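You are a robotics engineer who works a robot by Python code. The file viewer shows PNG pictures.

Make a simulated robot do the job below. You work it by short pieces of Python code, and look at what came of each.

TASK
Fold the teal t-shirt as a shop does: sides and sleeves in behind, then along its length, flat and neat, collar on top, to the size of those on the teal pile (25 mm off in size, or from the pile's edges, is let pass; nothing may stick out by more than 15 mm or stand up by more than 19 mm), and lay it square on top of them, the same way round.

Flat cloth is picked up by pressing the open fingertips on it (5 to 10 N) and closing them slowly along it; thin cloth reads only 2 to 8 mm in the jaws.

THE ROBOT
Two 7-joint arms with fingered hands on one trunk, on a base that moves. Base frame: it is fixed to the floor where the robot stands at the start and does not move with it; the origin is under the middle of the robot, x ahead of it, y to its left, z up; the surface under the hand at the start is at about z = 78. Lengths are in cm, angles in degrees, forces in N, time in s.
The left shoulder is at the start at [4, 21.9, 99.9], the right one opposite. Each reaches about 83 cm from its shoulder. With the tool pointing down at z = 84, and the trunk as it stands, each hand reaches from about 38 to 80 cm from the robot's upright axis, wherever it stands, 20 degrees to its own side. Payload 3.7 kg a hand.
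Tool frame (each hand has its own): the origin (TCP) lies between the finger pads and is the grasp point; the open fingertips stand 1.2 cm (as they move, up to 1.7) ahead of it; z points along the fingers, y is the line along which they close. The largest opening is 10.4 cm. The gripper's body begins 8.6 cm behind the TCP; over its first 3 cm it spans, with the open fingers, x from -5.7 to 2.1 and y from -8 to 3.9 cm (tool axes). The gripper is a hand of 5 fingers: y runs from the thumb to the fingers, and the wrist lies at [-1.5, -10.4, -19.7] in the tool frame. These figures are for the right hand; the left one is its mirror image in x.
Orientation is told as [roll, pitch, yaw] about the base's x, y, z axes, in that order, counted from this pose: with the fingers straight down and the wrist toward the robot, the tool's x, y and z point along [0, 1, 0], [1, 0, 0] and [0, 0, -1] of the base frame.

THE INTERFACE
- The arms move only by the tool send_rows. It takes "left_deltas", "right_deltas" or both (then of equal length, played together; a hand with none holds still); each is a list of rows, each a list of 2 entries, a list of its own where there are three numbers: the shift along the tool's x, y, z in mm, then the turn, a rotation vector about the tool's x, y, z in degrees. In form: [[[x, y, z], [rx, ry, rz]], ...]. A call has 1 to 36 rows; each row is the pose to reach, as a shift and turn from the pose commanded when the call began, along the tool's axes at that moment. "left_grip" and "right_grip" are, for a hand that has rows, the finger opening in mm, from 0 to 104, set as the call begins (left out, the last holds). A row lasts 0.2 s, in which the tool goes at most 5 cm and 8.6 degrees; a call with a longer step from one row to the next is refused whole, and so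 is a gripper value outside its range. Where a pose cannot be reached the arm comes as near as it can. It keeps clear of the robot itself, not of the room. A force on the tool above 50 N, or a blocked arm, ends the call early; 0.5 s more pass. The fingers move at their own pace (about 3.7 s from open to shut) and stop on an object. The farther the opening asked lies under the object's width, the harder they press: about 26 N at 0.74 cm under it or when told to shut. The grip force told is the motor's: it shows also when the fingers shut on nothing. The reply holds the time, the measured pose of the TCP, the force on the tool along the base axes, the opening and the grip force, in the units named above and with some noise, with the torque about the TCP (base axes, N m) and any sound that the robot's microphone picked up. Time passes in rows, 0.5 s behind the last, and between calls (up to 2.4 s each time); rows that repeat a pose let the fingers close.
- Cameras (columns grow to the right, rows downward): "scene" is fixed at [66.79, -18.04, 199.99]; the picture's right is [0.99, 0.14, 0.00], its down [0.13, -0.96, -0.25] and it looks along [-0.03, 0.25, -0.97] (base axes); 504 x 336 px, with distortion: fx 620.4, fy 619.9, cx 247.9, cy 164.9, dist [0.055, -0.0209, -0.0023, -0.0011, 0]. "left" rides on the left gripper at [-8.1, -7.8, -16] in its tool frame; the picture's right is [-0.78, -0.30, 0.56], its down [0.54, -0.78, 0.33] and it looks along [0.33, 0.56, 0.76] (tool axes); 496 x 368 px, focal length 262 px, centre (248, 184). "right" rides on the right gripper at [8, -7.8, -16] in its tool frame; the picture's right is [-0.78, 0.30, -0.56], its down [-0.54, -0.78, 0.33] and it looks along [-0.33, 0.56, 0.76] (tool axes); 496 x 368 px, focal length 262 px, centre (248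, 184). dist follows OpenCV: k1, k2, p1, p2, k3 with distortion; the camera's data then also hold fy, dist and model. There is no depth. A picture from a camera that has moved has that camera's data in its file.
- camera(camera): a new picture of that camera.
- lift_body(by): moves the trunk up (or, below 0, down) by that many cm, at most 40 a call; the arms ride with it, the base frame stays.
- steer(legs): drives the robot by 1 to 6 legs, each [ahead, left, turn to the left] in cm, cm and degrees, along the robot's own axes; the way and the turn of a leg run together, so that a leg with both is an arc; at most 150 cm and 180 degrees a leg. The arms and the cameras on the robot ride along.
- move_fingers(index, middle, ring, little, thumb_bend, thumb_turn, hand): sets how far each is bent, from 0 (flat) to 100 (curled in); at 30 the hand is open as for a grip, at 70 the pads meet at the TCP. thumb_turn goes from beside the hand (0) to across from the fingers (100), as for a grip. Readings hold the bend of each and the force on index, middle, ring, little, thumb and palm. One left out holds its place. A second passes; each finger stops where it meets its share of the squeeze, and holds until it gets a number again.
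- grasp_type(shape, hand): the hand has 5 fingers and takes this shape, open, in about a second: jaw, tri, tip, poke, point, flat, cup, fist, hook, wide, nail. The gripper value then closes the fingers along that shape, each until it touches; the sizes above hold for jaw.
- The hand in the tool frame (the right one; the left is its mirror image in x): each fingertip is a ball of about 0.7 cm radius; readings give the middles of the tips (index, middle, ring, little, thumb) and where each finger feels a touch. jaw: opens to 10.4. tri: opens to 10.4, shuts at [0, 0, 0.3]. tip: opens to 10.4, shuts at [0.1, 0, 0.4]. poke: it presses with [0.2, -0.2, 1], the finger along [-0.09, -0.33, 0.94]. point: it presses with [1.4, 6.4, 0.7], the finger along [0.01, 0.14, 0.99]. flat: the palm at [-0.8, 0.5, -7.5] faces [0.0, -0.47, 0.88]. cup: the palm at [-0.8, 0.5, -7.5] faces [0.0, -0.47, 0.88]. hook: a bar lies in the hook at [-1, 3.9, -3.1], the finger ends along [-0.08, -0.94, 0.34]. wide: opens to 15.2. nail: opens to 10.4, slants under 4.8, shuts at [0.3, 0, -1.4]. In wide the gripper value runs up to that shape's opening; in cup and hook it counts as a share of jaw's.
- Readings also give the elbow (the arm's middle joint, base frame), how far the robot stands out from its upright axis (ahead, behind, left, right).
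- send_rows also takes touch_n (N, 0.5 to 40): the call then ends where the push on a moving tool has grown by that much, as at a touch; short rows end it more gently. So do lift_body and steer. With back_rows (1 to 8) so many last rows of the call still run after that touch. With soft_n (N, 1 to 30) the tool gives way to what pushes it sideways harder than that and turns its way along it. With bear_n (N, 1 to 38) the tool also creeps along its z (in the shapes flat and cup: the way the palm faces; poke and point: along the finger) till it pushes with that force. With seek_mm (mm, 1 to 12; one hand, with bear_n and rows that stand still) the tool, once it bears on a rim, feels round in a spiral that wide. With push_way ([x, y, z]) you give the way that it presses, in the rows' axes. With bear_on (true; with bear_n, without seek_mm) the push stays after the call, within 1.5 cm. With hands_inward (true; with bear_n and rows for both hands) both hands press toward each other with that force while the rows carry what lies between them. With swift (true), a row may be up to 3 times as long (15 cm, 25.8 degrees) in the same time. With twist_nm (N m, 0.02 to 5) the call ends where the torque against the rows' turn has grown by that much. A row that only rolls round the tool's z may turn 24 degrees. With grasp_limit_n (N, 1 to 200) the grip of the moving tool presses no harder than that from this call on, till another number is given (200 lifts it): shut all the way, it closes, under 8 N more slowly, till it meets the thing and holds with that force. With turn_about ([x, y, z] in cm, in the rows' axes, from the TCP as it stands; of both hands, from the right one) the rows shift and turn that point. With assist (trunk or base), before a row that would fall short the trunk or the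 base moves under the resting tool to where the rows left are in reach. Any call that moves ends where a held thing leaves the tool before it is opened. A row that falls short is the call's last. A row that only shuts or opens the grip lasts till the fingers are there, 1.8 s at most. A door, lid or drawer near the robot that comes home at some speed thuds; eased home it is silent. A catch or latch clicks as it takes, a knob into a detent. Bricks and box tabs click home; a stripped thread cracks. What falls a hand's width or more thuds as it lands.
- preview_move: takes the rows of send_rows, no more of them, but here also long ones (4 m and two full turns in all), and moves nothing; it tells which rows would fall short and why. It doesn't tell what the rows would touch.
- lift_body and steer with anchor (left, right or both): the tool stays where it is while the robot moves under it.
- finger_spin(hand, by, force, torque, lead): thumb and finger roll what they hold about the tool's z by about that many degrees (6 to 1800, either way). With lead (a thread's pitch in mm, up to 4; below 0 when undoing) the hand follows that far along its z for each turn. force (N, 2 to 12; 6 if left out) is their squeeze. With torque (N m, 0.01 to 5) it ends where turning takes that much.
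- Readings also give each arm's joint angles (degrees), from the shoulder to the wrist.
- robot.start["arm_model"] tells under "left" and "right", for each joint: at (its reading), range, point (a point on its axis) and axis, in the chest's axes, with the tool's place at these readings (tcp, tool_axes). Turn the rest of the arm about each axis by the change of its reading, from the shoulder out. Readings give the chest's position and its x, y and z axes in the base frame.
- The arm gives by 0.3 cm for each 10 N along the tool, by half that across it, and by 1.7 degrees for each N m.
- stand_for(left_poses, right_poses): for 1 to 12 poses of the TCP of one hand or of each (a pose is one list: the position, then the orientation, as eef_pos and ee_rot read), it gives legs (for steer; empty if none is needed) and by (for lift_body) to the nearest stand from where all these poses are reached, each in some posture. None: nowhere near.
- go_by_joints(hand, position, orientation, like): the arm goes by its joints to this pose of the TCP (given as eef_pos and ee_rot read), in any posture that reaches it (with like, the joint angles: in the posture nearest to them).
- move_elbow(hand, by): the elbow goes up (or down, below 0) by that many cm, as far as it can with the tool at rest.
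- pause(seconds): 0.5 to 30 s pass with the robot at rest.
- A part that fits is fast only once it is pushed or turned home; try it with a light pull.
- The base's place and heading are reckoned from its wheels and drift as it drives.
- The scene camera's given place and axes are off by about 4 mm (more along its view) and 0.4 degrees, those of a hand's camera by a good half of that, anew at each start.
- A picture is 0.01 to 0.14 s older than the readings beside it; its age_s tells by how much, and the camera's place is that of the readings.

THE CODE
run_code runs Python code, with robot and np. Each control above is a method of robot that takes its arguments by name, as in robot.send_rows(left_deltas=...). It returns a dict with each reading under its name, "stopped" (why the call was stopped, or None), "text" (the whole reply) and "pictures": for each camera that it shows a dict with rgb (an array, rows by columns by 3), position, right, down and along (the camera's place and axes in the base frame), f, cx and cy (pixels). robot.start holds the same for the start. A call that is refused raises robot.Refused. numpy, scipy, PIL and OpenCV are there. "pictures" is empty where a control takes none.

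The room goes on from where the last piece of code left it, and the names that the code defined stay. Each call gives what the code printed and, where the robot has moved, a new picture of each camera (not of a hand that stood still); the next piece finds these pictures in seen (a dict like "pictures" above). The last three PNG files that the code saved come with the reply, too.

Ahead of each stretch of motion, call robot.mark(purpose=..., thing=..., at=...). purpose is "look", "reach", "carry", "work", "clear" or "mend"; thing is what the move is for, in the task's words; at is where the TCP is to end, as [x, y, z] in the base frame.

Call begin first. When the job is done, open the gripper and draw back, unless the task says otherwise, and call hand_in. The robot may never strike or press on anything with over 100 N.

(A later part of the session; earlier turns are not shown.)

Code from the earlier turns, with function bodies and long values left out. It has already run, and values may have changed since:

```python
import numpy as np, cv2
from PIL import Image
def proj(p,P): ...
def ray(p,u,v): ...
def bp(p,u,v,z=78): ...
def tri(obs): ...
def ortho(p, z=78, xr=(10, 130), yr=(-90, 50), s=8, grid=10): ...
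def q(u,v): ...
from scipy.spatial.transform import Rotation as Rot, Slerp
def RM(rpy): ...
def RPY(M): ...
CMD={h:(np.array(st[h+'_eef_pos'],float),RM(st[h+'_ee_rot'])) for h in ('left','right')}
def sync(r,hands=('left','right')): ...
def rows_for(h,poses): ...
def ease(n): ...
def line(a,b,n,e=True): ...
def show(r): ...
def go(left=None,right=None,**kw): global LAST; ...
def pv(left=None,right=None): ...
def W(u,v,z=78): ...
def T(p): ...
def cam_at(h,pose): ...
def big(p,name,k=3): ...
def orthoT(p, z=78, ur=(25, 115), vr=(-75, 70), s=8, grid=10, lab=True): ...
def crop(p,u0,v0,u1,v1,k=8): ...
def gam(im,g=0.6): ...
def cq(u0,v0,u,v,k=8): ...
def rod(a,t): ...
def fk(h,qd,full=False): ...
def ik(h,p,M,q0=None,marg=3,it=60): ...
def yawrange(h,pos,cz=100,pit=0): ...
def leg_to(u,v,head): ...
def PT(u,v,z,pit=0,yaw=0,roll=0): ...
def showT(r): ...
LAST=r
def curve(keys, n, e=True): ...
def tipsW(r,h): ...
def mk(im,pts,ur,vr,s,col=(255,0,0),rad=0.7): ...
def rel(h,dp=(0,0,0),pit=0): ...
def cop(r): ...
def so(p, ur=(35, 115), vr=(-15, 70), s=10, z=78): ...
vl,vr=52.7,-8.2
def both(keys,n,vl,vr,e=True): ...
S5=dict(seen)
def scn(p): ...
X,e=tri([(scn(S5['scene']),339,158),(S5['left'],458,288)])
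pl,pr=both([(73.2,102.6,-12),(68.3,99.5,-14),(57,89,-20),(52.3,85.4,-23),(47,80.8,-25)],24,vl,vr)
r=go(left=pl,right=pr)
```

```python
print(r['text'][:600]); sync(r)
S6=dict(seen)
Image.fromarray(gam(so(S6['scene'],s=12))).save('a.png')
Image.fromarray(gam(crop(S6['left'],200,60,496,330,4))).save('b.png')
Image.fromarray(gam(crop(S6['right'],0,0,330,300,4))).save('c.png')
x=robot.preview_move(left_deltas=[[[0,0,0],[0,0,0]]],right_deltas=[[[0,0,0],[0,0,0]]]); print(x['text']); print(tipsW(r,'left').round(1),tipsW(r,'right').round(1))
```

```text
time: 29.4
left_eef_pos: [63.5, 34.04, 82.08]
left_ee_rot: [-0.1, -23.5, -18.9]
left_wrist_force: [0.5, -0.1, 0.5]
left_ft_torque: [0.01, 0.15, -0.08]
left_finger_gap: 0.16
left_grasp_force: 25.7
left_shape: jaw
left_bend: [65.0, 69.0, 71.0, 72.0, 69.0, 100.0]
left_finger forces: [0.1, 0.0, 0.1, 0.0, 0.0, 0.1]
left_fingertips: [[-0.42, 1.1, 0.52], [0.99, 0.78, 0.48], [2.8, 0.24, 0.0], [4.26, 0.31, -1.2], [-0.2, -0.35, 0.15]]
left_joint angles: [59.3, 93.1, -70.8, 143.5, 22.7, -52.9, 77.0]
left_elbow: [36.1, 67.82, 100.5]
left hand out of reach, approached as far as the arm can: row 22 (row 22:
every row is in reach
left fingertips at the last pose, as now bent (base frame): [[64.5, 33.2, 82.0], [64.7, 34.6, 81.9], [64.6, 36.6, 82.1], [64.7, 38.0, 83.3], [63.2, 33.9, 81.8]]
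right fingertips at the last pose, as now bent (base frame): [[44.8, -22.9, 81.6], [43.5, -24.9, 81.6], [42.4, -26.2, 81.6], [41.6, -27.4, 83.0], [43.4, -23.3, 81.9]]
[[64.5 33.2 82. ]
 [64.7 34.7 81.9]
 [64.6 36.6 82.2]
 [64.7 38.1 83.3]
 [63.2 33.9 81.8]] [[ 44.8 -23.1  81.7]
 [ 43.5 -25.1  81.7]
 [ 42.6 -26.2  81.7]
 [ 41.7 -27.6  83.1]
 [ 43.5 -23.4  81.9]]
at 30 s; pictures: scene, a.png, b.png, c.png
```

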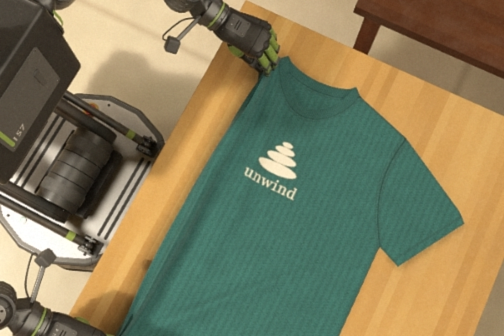

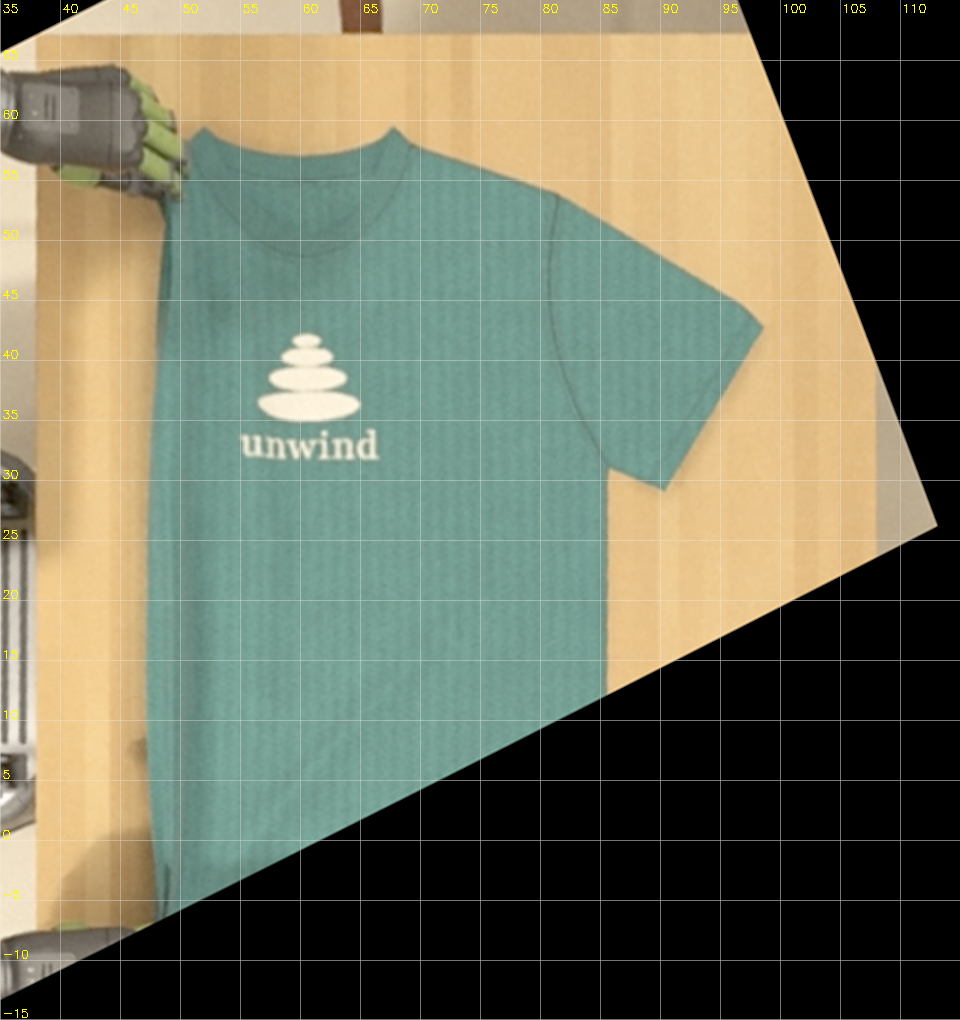

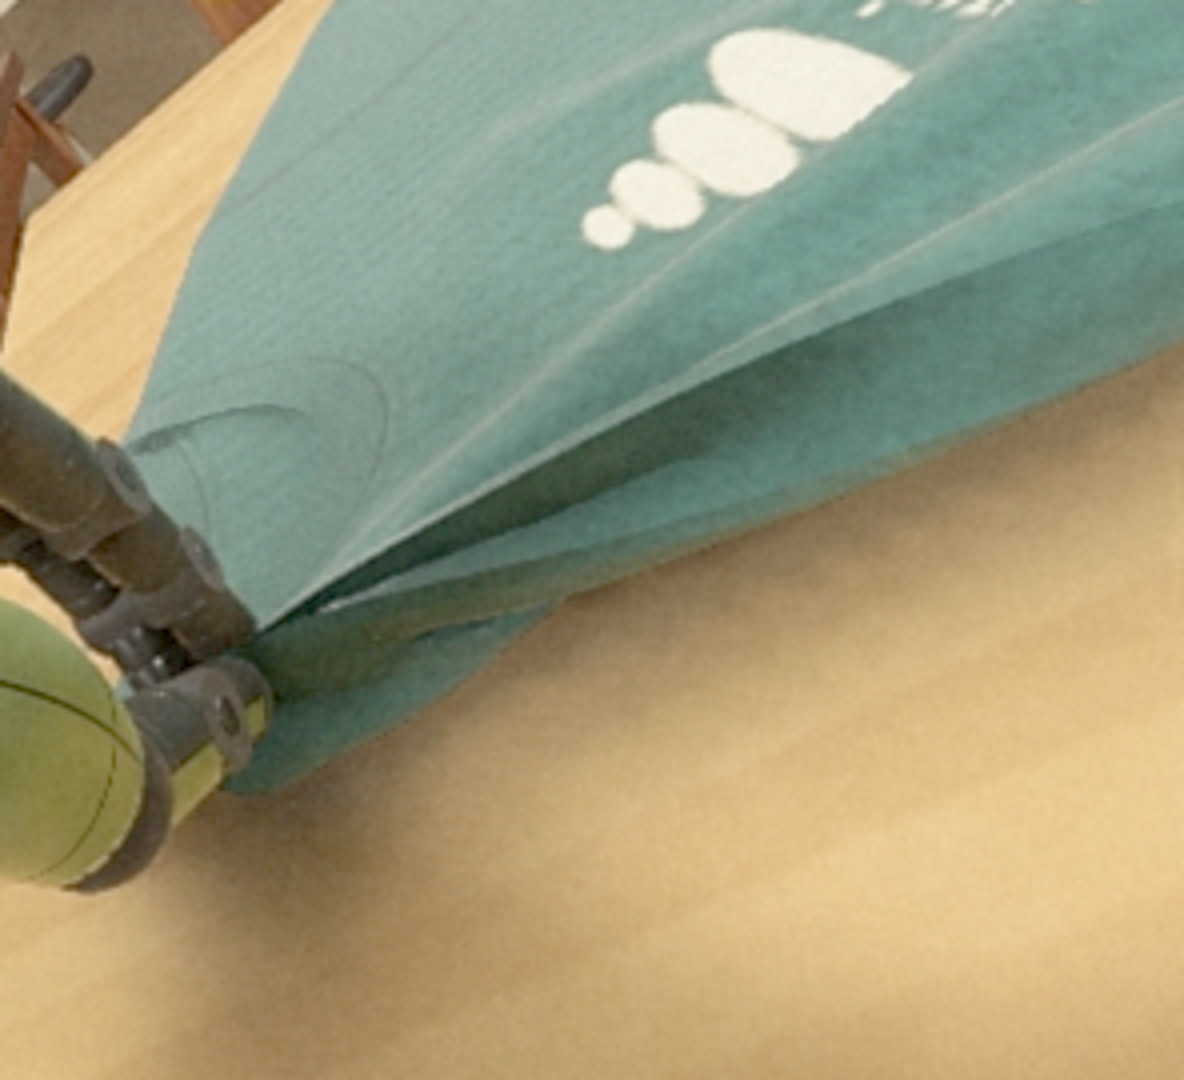

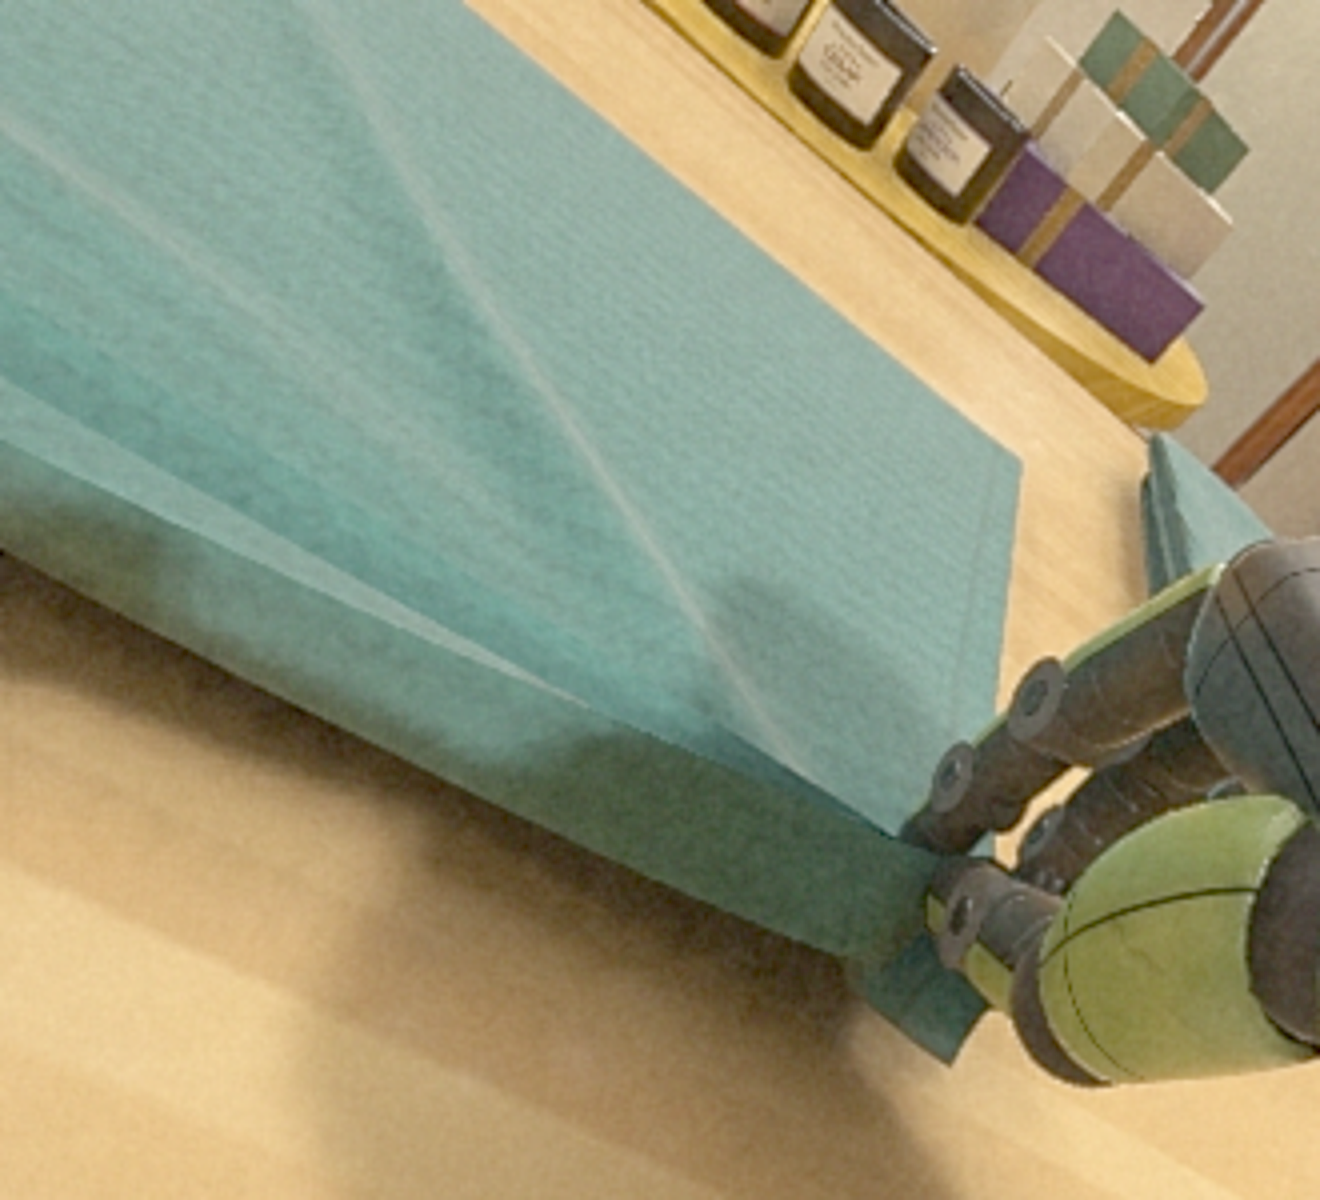

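```python
p=S6['right']; print('cam',T(p['position']))
for n,uv in (('corner',(950/4,1063/4)),('a',(850/4,960/4)),('b',(990/4,1010/4)),('edge0',(0,555/4)),('edge1',(400/4,755/4))):
    print(n,[T(bp(p,*uv,z)).round(1) for z in (78,79,80,81)])
p=S6['left']
for n,uv in (('c',(200+240/4,60+795/4)),('d',(200+560/4,60+600/4)),('e',(200+1180/4,60+345/4))):
    print(n,[T(bp(p,*uv,z)).round(1) for z in (78,79,80,81)])
ims=[robot.camera(camera='right')['pictures']['right']['rgb'].astype(float) for i in range(6)]
pa=dict(S6['right']); pa['rgb']=np.mean(ims,0).astype(np.uint8)
Image.fromarray(gam(crop(pa,170,190,290,290,10),0.45)).save('a.png')
Image.fromarray(gam(crop(S5['right'],130,190,290,320,8),0.5)).save('b.png')
p=S5['right']; print([T(bp(p,868/4,50+997/4,z)).round(1) for z in (96,97,98,99)])
```

```text
cam [34.94971431 -0.17079095 93.22      ]
corner [array([ 48.9, -10.5,  78. ]), array([48. , -9.8, 79. ]), array([47.1, -9.2, 80. ]), array([46.2, -8.5, 81. ])]
a [array([50.1, -7.7, 78. ]), array([49.1, -7.2, 79. ]), array([48.1, -6.7, 80. ]), array([47.1, -6.2, 81. ])]
b [array([ 50.9, -11.5,  78. ]), array([ 49.8, -10.7,  79. ]), array([ 48.8, -10. ,  80. ]), array([47.7, -9.3, 81. ])]
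edge0 [array([48.7,  7.6, 78. ]), array([47.8,  7.1, 79. ]), array([46.9,  6.6, 80. ]), array([46. ,  6.1, 81. ])]
edge1 [array([49.1,  1.6, 78. ]), array([48.1,  1.4, 79. ]), array([47.2,  1.3, 80. ]), array([46.3,  1.2, 81. ])]
c [array([50.3, 55.1, 78. ]), array([49.3, 54.4, 79. ]), array([48.4, 53.8, 80. ]), array([47.4, 53.1, 81. ])]
d [array([50.7, 47.1, 78. ]), array([49.7, 47. , 79. ]), array([48.7, 46.8, 80. ]), array([47.8, 46.7, 81. ])]
e [array([49.1, 37.2, 78. ]), array([48.2, 37.7, 79. ]), array([47.3, 38.2, 80. ]), array([46.4, 38.6, 81. ])]
[array([ 72.6, -12.4,  96. ]), array([ 72.2, -11.9,  97. ]), array([ 71.9, -11.4,  98. ]), array([ 71.5, -10.9,  99. ])]
at 30 s; pictures: a.png, b.png
```

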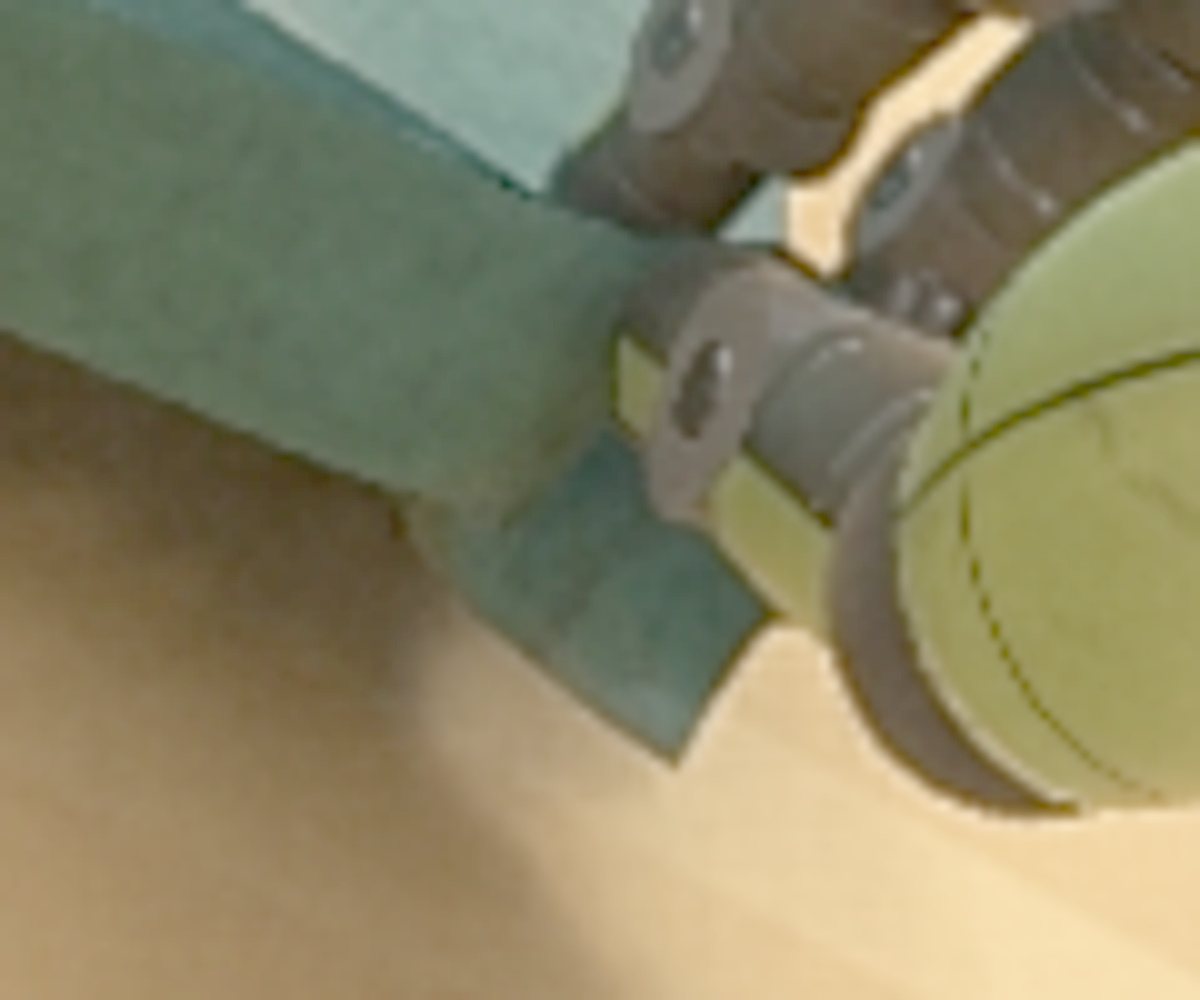

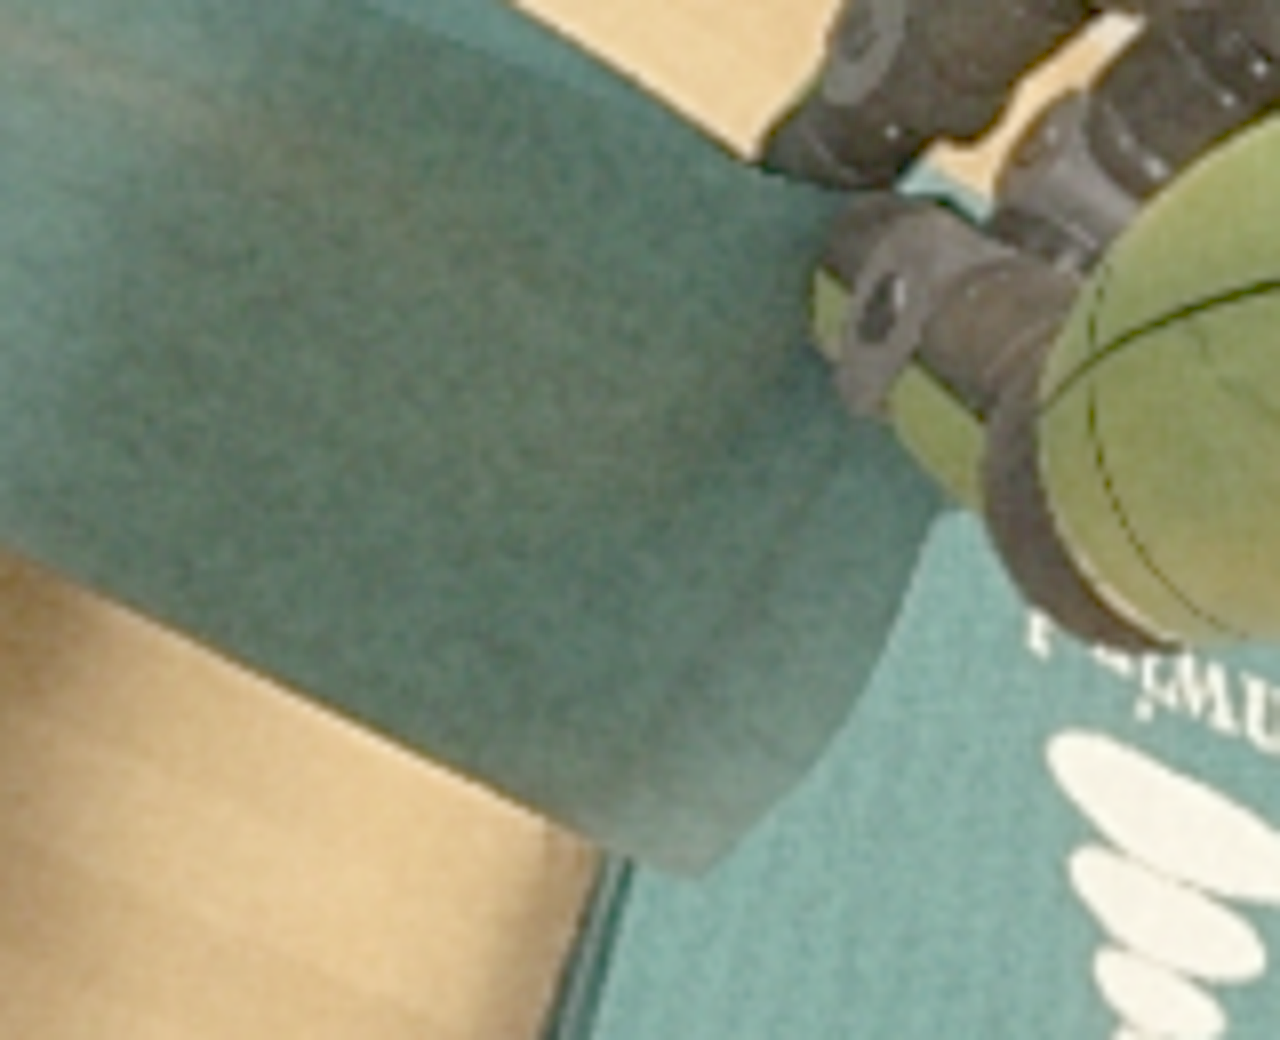

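```python
def chk(h,poses,dz=0,du=0,dv=0,dh=0,q0=None,verbose=False):
    cp=np.array(LAST['chest position'])+W(du,dv,dz); A=Rot.from_euler('z',dh,degrees=True).as_matrix()@np.array(LAST['chest axes']).T
    qd=np.array(LAST[h+'_joint angles']) if q0 is None else q0; es=[]
    for p,M in poses:
        qd,e,pts=ik(h,A.T@(p-cp),A.T@M,qd,marg=1); es.append(round(e,1))
    return es,qd.round(0),T(A@pts[3]+cp).round(0),T(A@pts[5]+cp).round(0)
for dz,du in ((5,0),(8,0),(11,0),(0,-6),(5,-4)):
    for h,v in (('left',vl),('right',vr)):
        print(dz,du,h,chk(h,[PT(48.8,v,82,-24),PT(46.5,v,84,-32),PT(44.5,v,83,-35),PT(43,v,81,-35),PT(41,v,85,-30)],dz,du))
```

```text
5 0 left ([np.float64(0.0), np.float64(1.6), np.float64(2.2), np.float64(1.9), np.float64(4.8)], array([  85.,  113., -115.,  143.,  -13.,  -23.,   93.]), array([  1.,  74., 105.]), array([24., 60., 95.]))
5 0 right ([np.float64(0.0), np.float64(1.5), np.float64(2.1), np.float64(1.8), np.float64(4.8)], array([ -47.,   47.,   38.,  143., -136.,   35., -158.]), array([ -3., -24.,  90.]), array([ 24., -16.,  95.]))
8 0 left ([np.float64(0.0), np.float64(0.3), np.float64(0.7), np.float64(0.2), np.float64(3.6)], array([  65.,  105., -110.,  143.,  -40.,  -37.,  117.]), array([  5.,  75., 110.]), array([23., 58., 94.]))
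8 0 right ([np.float64(0.0), np.float64(0.2), np.float64(0.6), np.float64(0.2), np.float64(3.6)], array([ -41.,   34.,   30.,  143., -141.,   38., -169.]), array([ -5., -18.,  87.]), array([ 23., -14.,  94.]))
11 0 left ([np.float64(0.0), np.float64(0.0), np.float64(0.0), np.float64(0.0), np.float64(2.2)], array([  49.,   98., -102.,  143.,  -44.,  -50.,  119.]), array([  9.,  76., 112.]), array([23., 56., 95.]))
11 0 right ([np.float64(0.0), np.float64(0.0), np.float64(0.0), np.float64(0.0), np.float64(2.2)], array([ -40.,   27.,   24.,  143., -150.,   38., -171.]), array([ -6., -15.,  88.]), array([ 23., -12.,  95.]))
0 -6 left ([np.float64(0.0), np.float64(0.0), np.float64(0.2), np.float64(0.7), np.float64(2.6)], array([ 73., 100., -82., 143.,  25., -42.,  74.]), array([  2.,  76., 101.]), array([24., 57., 97.]))
0 -6 right ([np.float64(0.0), np.float64(0.0), np.float64(0.1), np.float64(0.6), np.float64(2.5)], array([ -15.,   60.,   23.,  143., -140.,   62., -142.]), array([  3., -28.,  85.]), array([ 24., -12.,  97.]))
5 -4 left ([np.float64(0.0), np.float64(0.0), np.float64(0.0), np.float64(0.0), np.float64(2.8)], array([ 65., 101., -92., 143.,  -7., -38.,  96.]), array([  4.,  76., 107.]), array([24., 57., 96.]))
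5 -4 right ([np.float64(0.0), np.float64(0.0), np.float64(0.0), np.float64(0.0), np.float64(2.8)], array([ -20.,   36.,   25.,  143., -143.,   59., -164.]), array([ -0., -19.,  81.]), array([ 24., -13.,  96.]))
at 30 s; pictures: none, as the robot has not moved
```

```python
robot.mark(purpose='work',thing='teal t-shirt, near side and sleeve',at=W(43.8,vl,82).round(1).tolist())
r=robot.steer(legs=[[-5,0,0]]); LAST=r; sync(r); showT(r)
def avg(cam,n=5):
    ps=[robot.camera(camera=cam)['pictures'][cam] for i in range(n)]
    p=dict(ps[-1]); p['rgb']=np.mean([x['rgb'].astype(float) for x in ps],0).round().astype(np.uint8); return p
S7={k:avg(k,3) for k in ('left','right','scene')}
Image.fromarray(np.hstack([gam(crop(S7['right'],0,30,330,300,3)),gam(crop(S7['left'],200,60,496,330,3))])).save('b.png')
```

```text
t 30.9 stopped None
left [43.94 52.91 82.15] [  0.1 -23.7   0. ] F [0.4 0.4 0.3] gap 0.16 gf 26.2 ff [0.0, 0.0, 0.0, 0.0, 0.1, 0.0] q [59.2, 93.1, -70.8, 143.6, 22.5, -53.1, 77.1] elb [  7.  76. 100.]
right [43.59 -8.26 81.83] [  0.  -23.8   0.1] F [-0.1  0.2 -0.2] gap 0.0 gf 25.6 ff [0.0, 0.1, 0.0, 0.0, 0.1, 0.1] q [109.9, 92.2, -121.5, 143.9, -157.8, 54.1, -104.7] elb [  7. -31.  99.]
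base [ 2.3 22.4] -0.2 chest [ 2.2 22.2 99.9] out [45.0, 42.0, 60.0, 60.0]
at 31 s; pictures: scene, right, left, b.png
```

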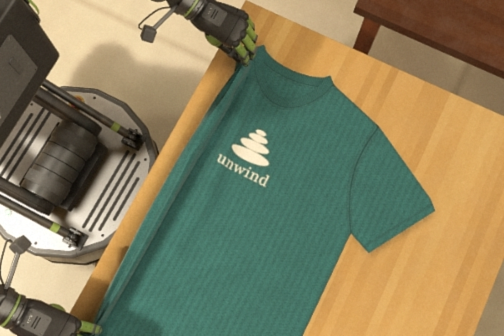

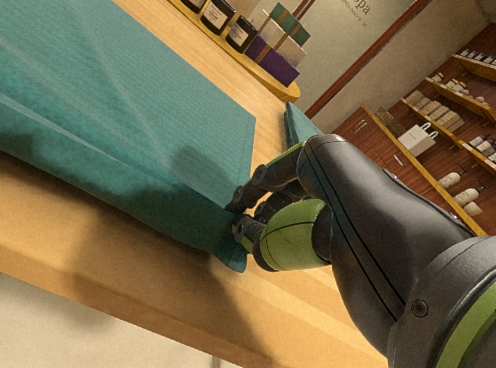

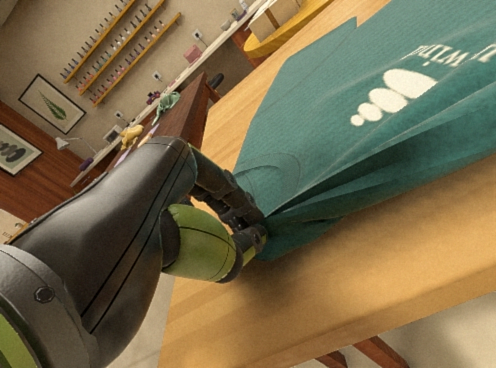

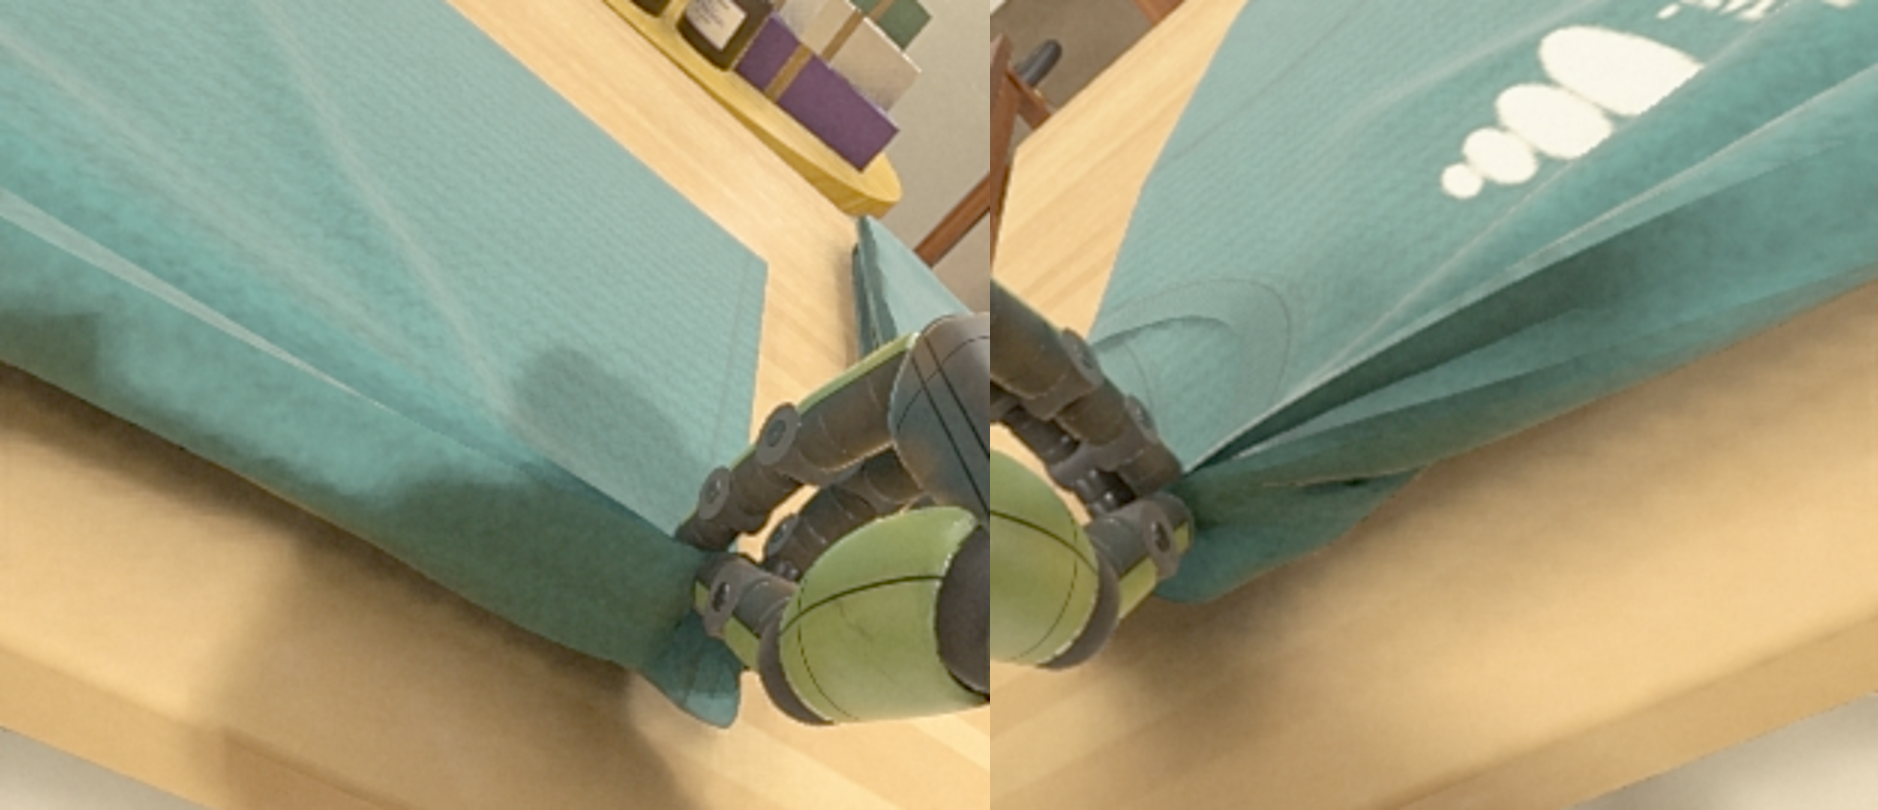

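```python
def safe(left=None,right=None,**kw):
    a={}
    if left is not None: a['left_deltas']=rows_for('left',left)
    if right is not None: a['right_deltas']=rows_for('right',right)
    t=robot.preview_move(**a)['text']
    if 'fall short' in t: print(t); raise SystemExit('not run')
    return go(left=left,right=right,**kw)
pl,pr=both([(44.4,84.5,-19),(47.5,90,-10)],6,52.9,-8.3)
pl=[CMD['left']]*5+pl; pr=[CMD['right']]*5+pr
robot.mark(purpose='clear',thing='teal t-shirt',at=pl[-1][0].round(1).tolist())
r=safe(left=pl,right=pr,left_grip=36,right_grip=36); showT(r)
```

```text
t 35.2 stopped None
left [47.66 52.89 89.94] [  0.  -10.    0.1] F [0.1 0.7 0.1] gap 3.68 gf 0.1 ff [0.0, 0.1, 0.0, 0.0, 0.1, 0.0] q [74.2, 78.2, -55.7, 128.3, 63.5, -75.8, 50.1] elb [15. 75. 99.]
right [47.67 -8.31 89.76] [ -0.1 -10.    0.1] F [-0.3 -0.2  0.1] gap 3.76 gf 0.1 ff [0.0, 0.0, 0.0, 0.0, 0.1, 0.1] q [120.4, 78.3, -107.0, 127.9, -114.4, 66.5, -125.2] elb [ 13. -30. 104.]
base [ 2.2 22.4] -0.2 chest [ 2.3 22.2 99.9] out [51.0, 42.0, 60.0, 59.0]
at 35 s; pictures: scene, right, left
```

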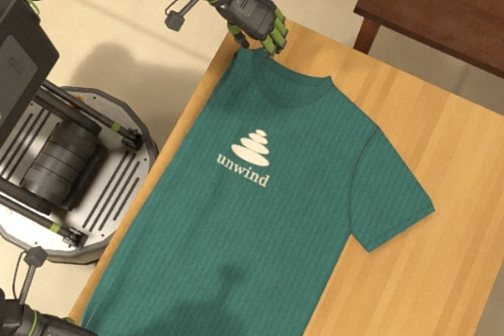

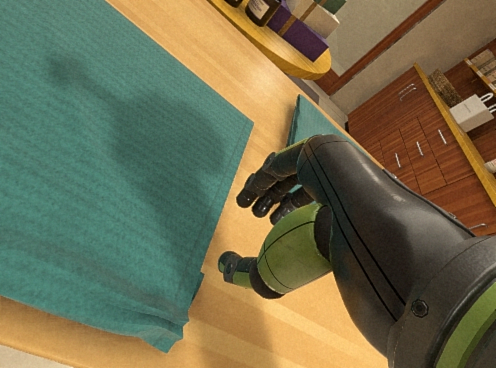

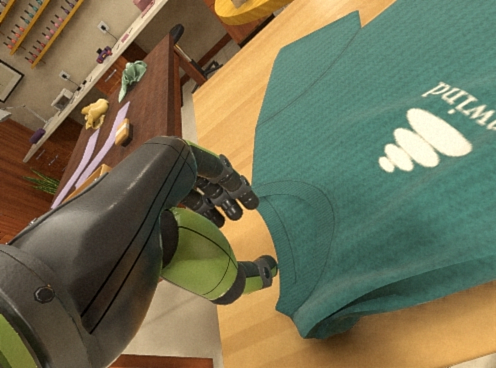

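```python
S8={k:avg(k,4) for k in ('left','right','scene')}
Image.fromarray(np.hstack([gam(so(S8['scene'],ur=(35,100),s=12)),gam(orthoT(S8['left'],z=78.3,ur=(35,100),vr=(-15,70),s=12,grid=5))])).save('a.png')
Image.fromarray(np.hstack([gam(crop(S8['right'],60,220,240,368,6)),gam(crop(S8['left'],250,220,430,368,6))])).save('b.png')
Image.fromarray(gam(orthoT(S8['right'],z=78.3,ur=(35,100),vr=(-20,20),s=18,grid=5))).save('c.png')
```

```text
at 35 s; pictures: a.png, c.png
```

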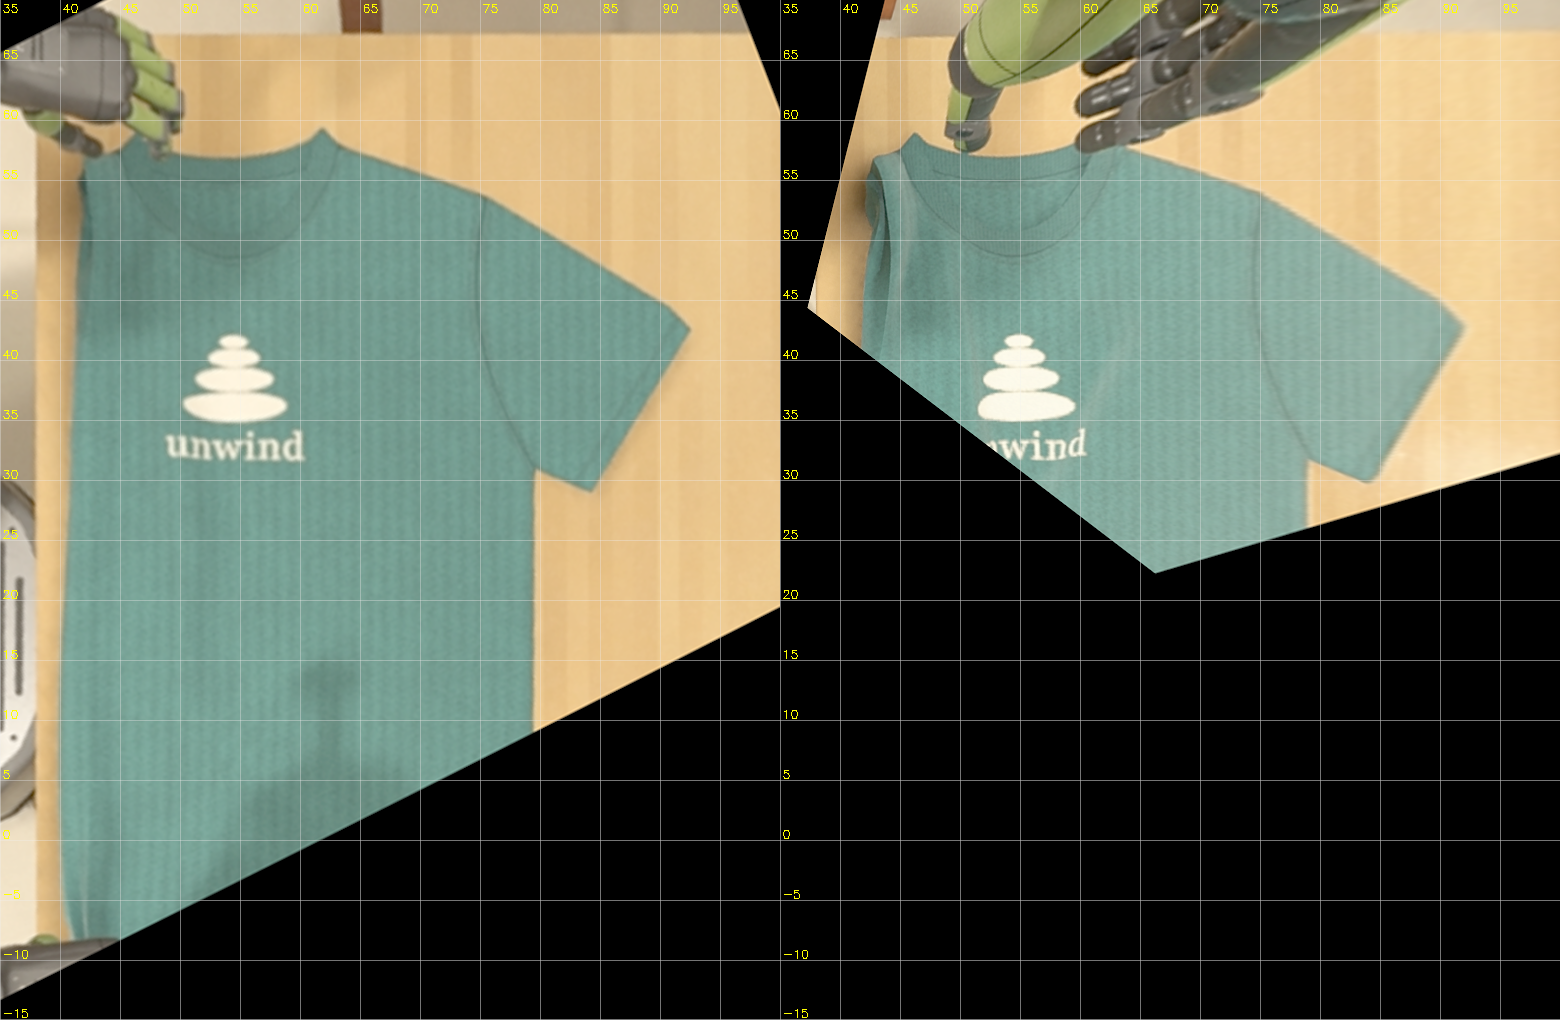

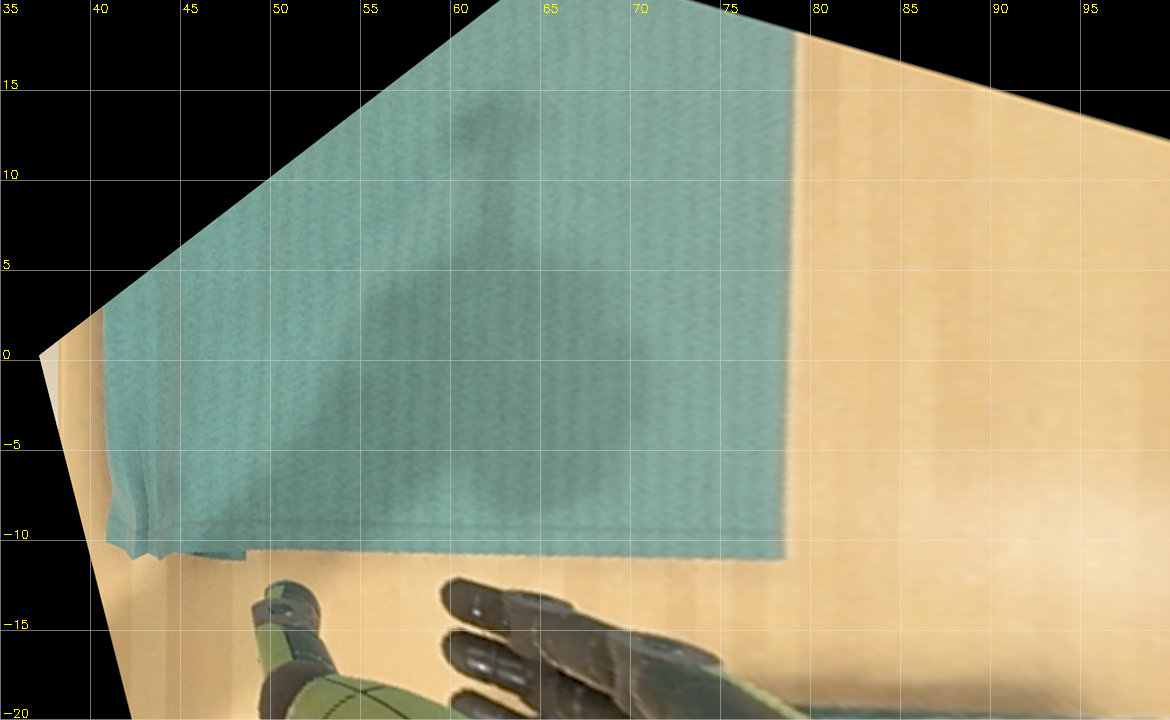

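View /workdir/runs/start0/b.png

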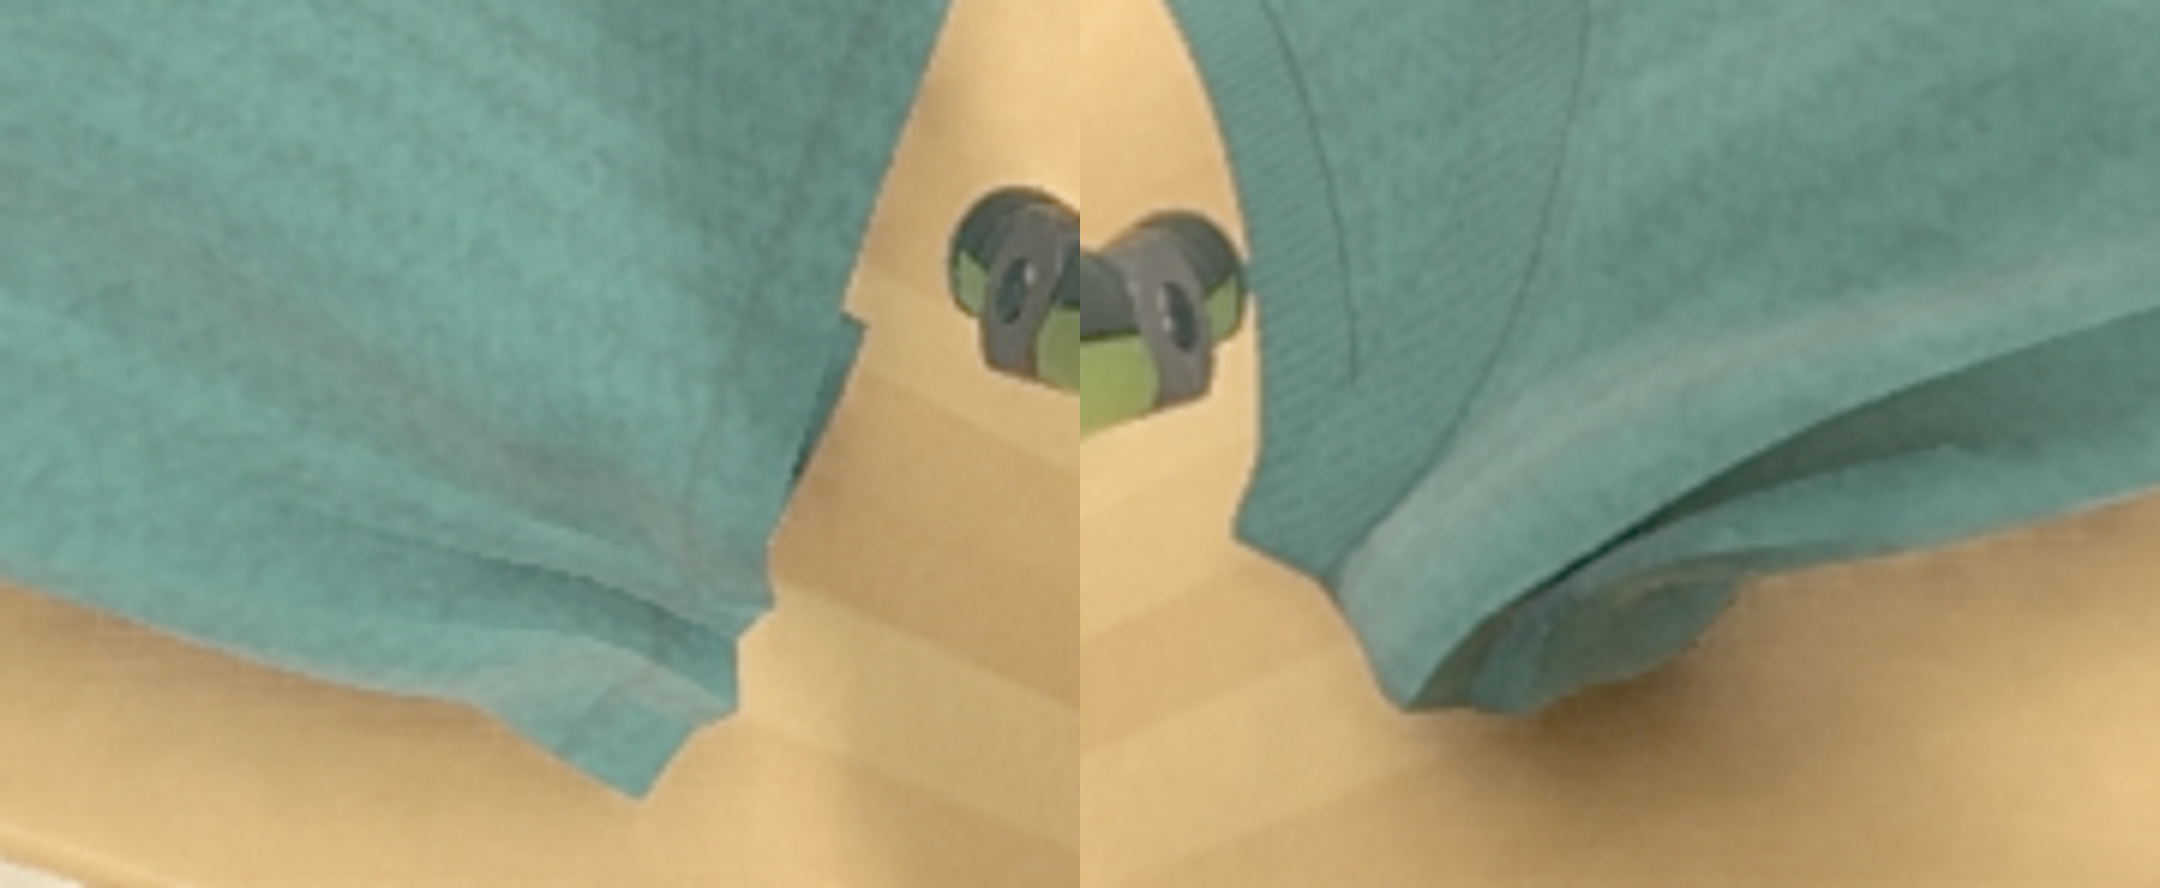

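```python
def enh(im,sig=25,gain=6):
    g=im.astype(np.float32).mean(2); b=cv2.GaussianBlur(g,(0,0),sig); g=cv2.GaussianBlur(g,(0,0),1.2)
    return np.clip(128+gain*100*(g-b)/(b+5),0,255).astype(np.uint8)
S8={k:avg(k,10) for k in ('left','right','scene')}
ur,vr_=(38,82),(18,62)
A=orthoT(scn(S8['scene']),z=78.3,ur=ur,vr=vr_,s=20,grid=0); B=orthoT(S8['left'],z=78.3,ur=ur,vr=vr_,s=20,grid=0)
Image.fromarray(np.hstack([enh(A,60),enh(B,60)])).save('a.png')
big(dict(rgb=gam(S8['left']['rgb'][60:368,230:496])),'b.png',4)
print(T(S8['left']['position']))
```

```text
[ 37.2165342   44.78655359 104.29      ]
at 35 s; pictures: a.png, b.png
```

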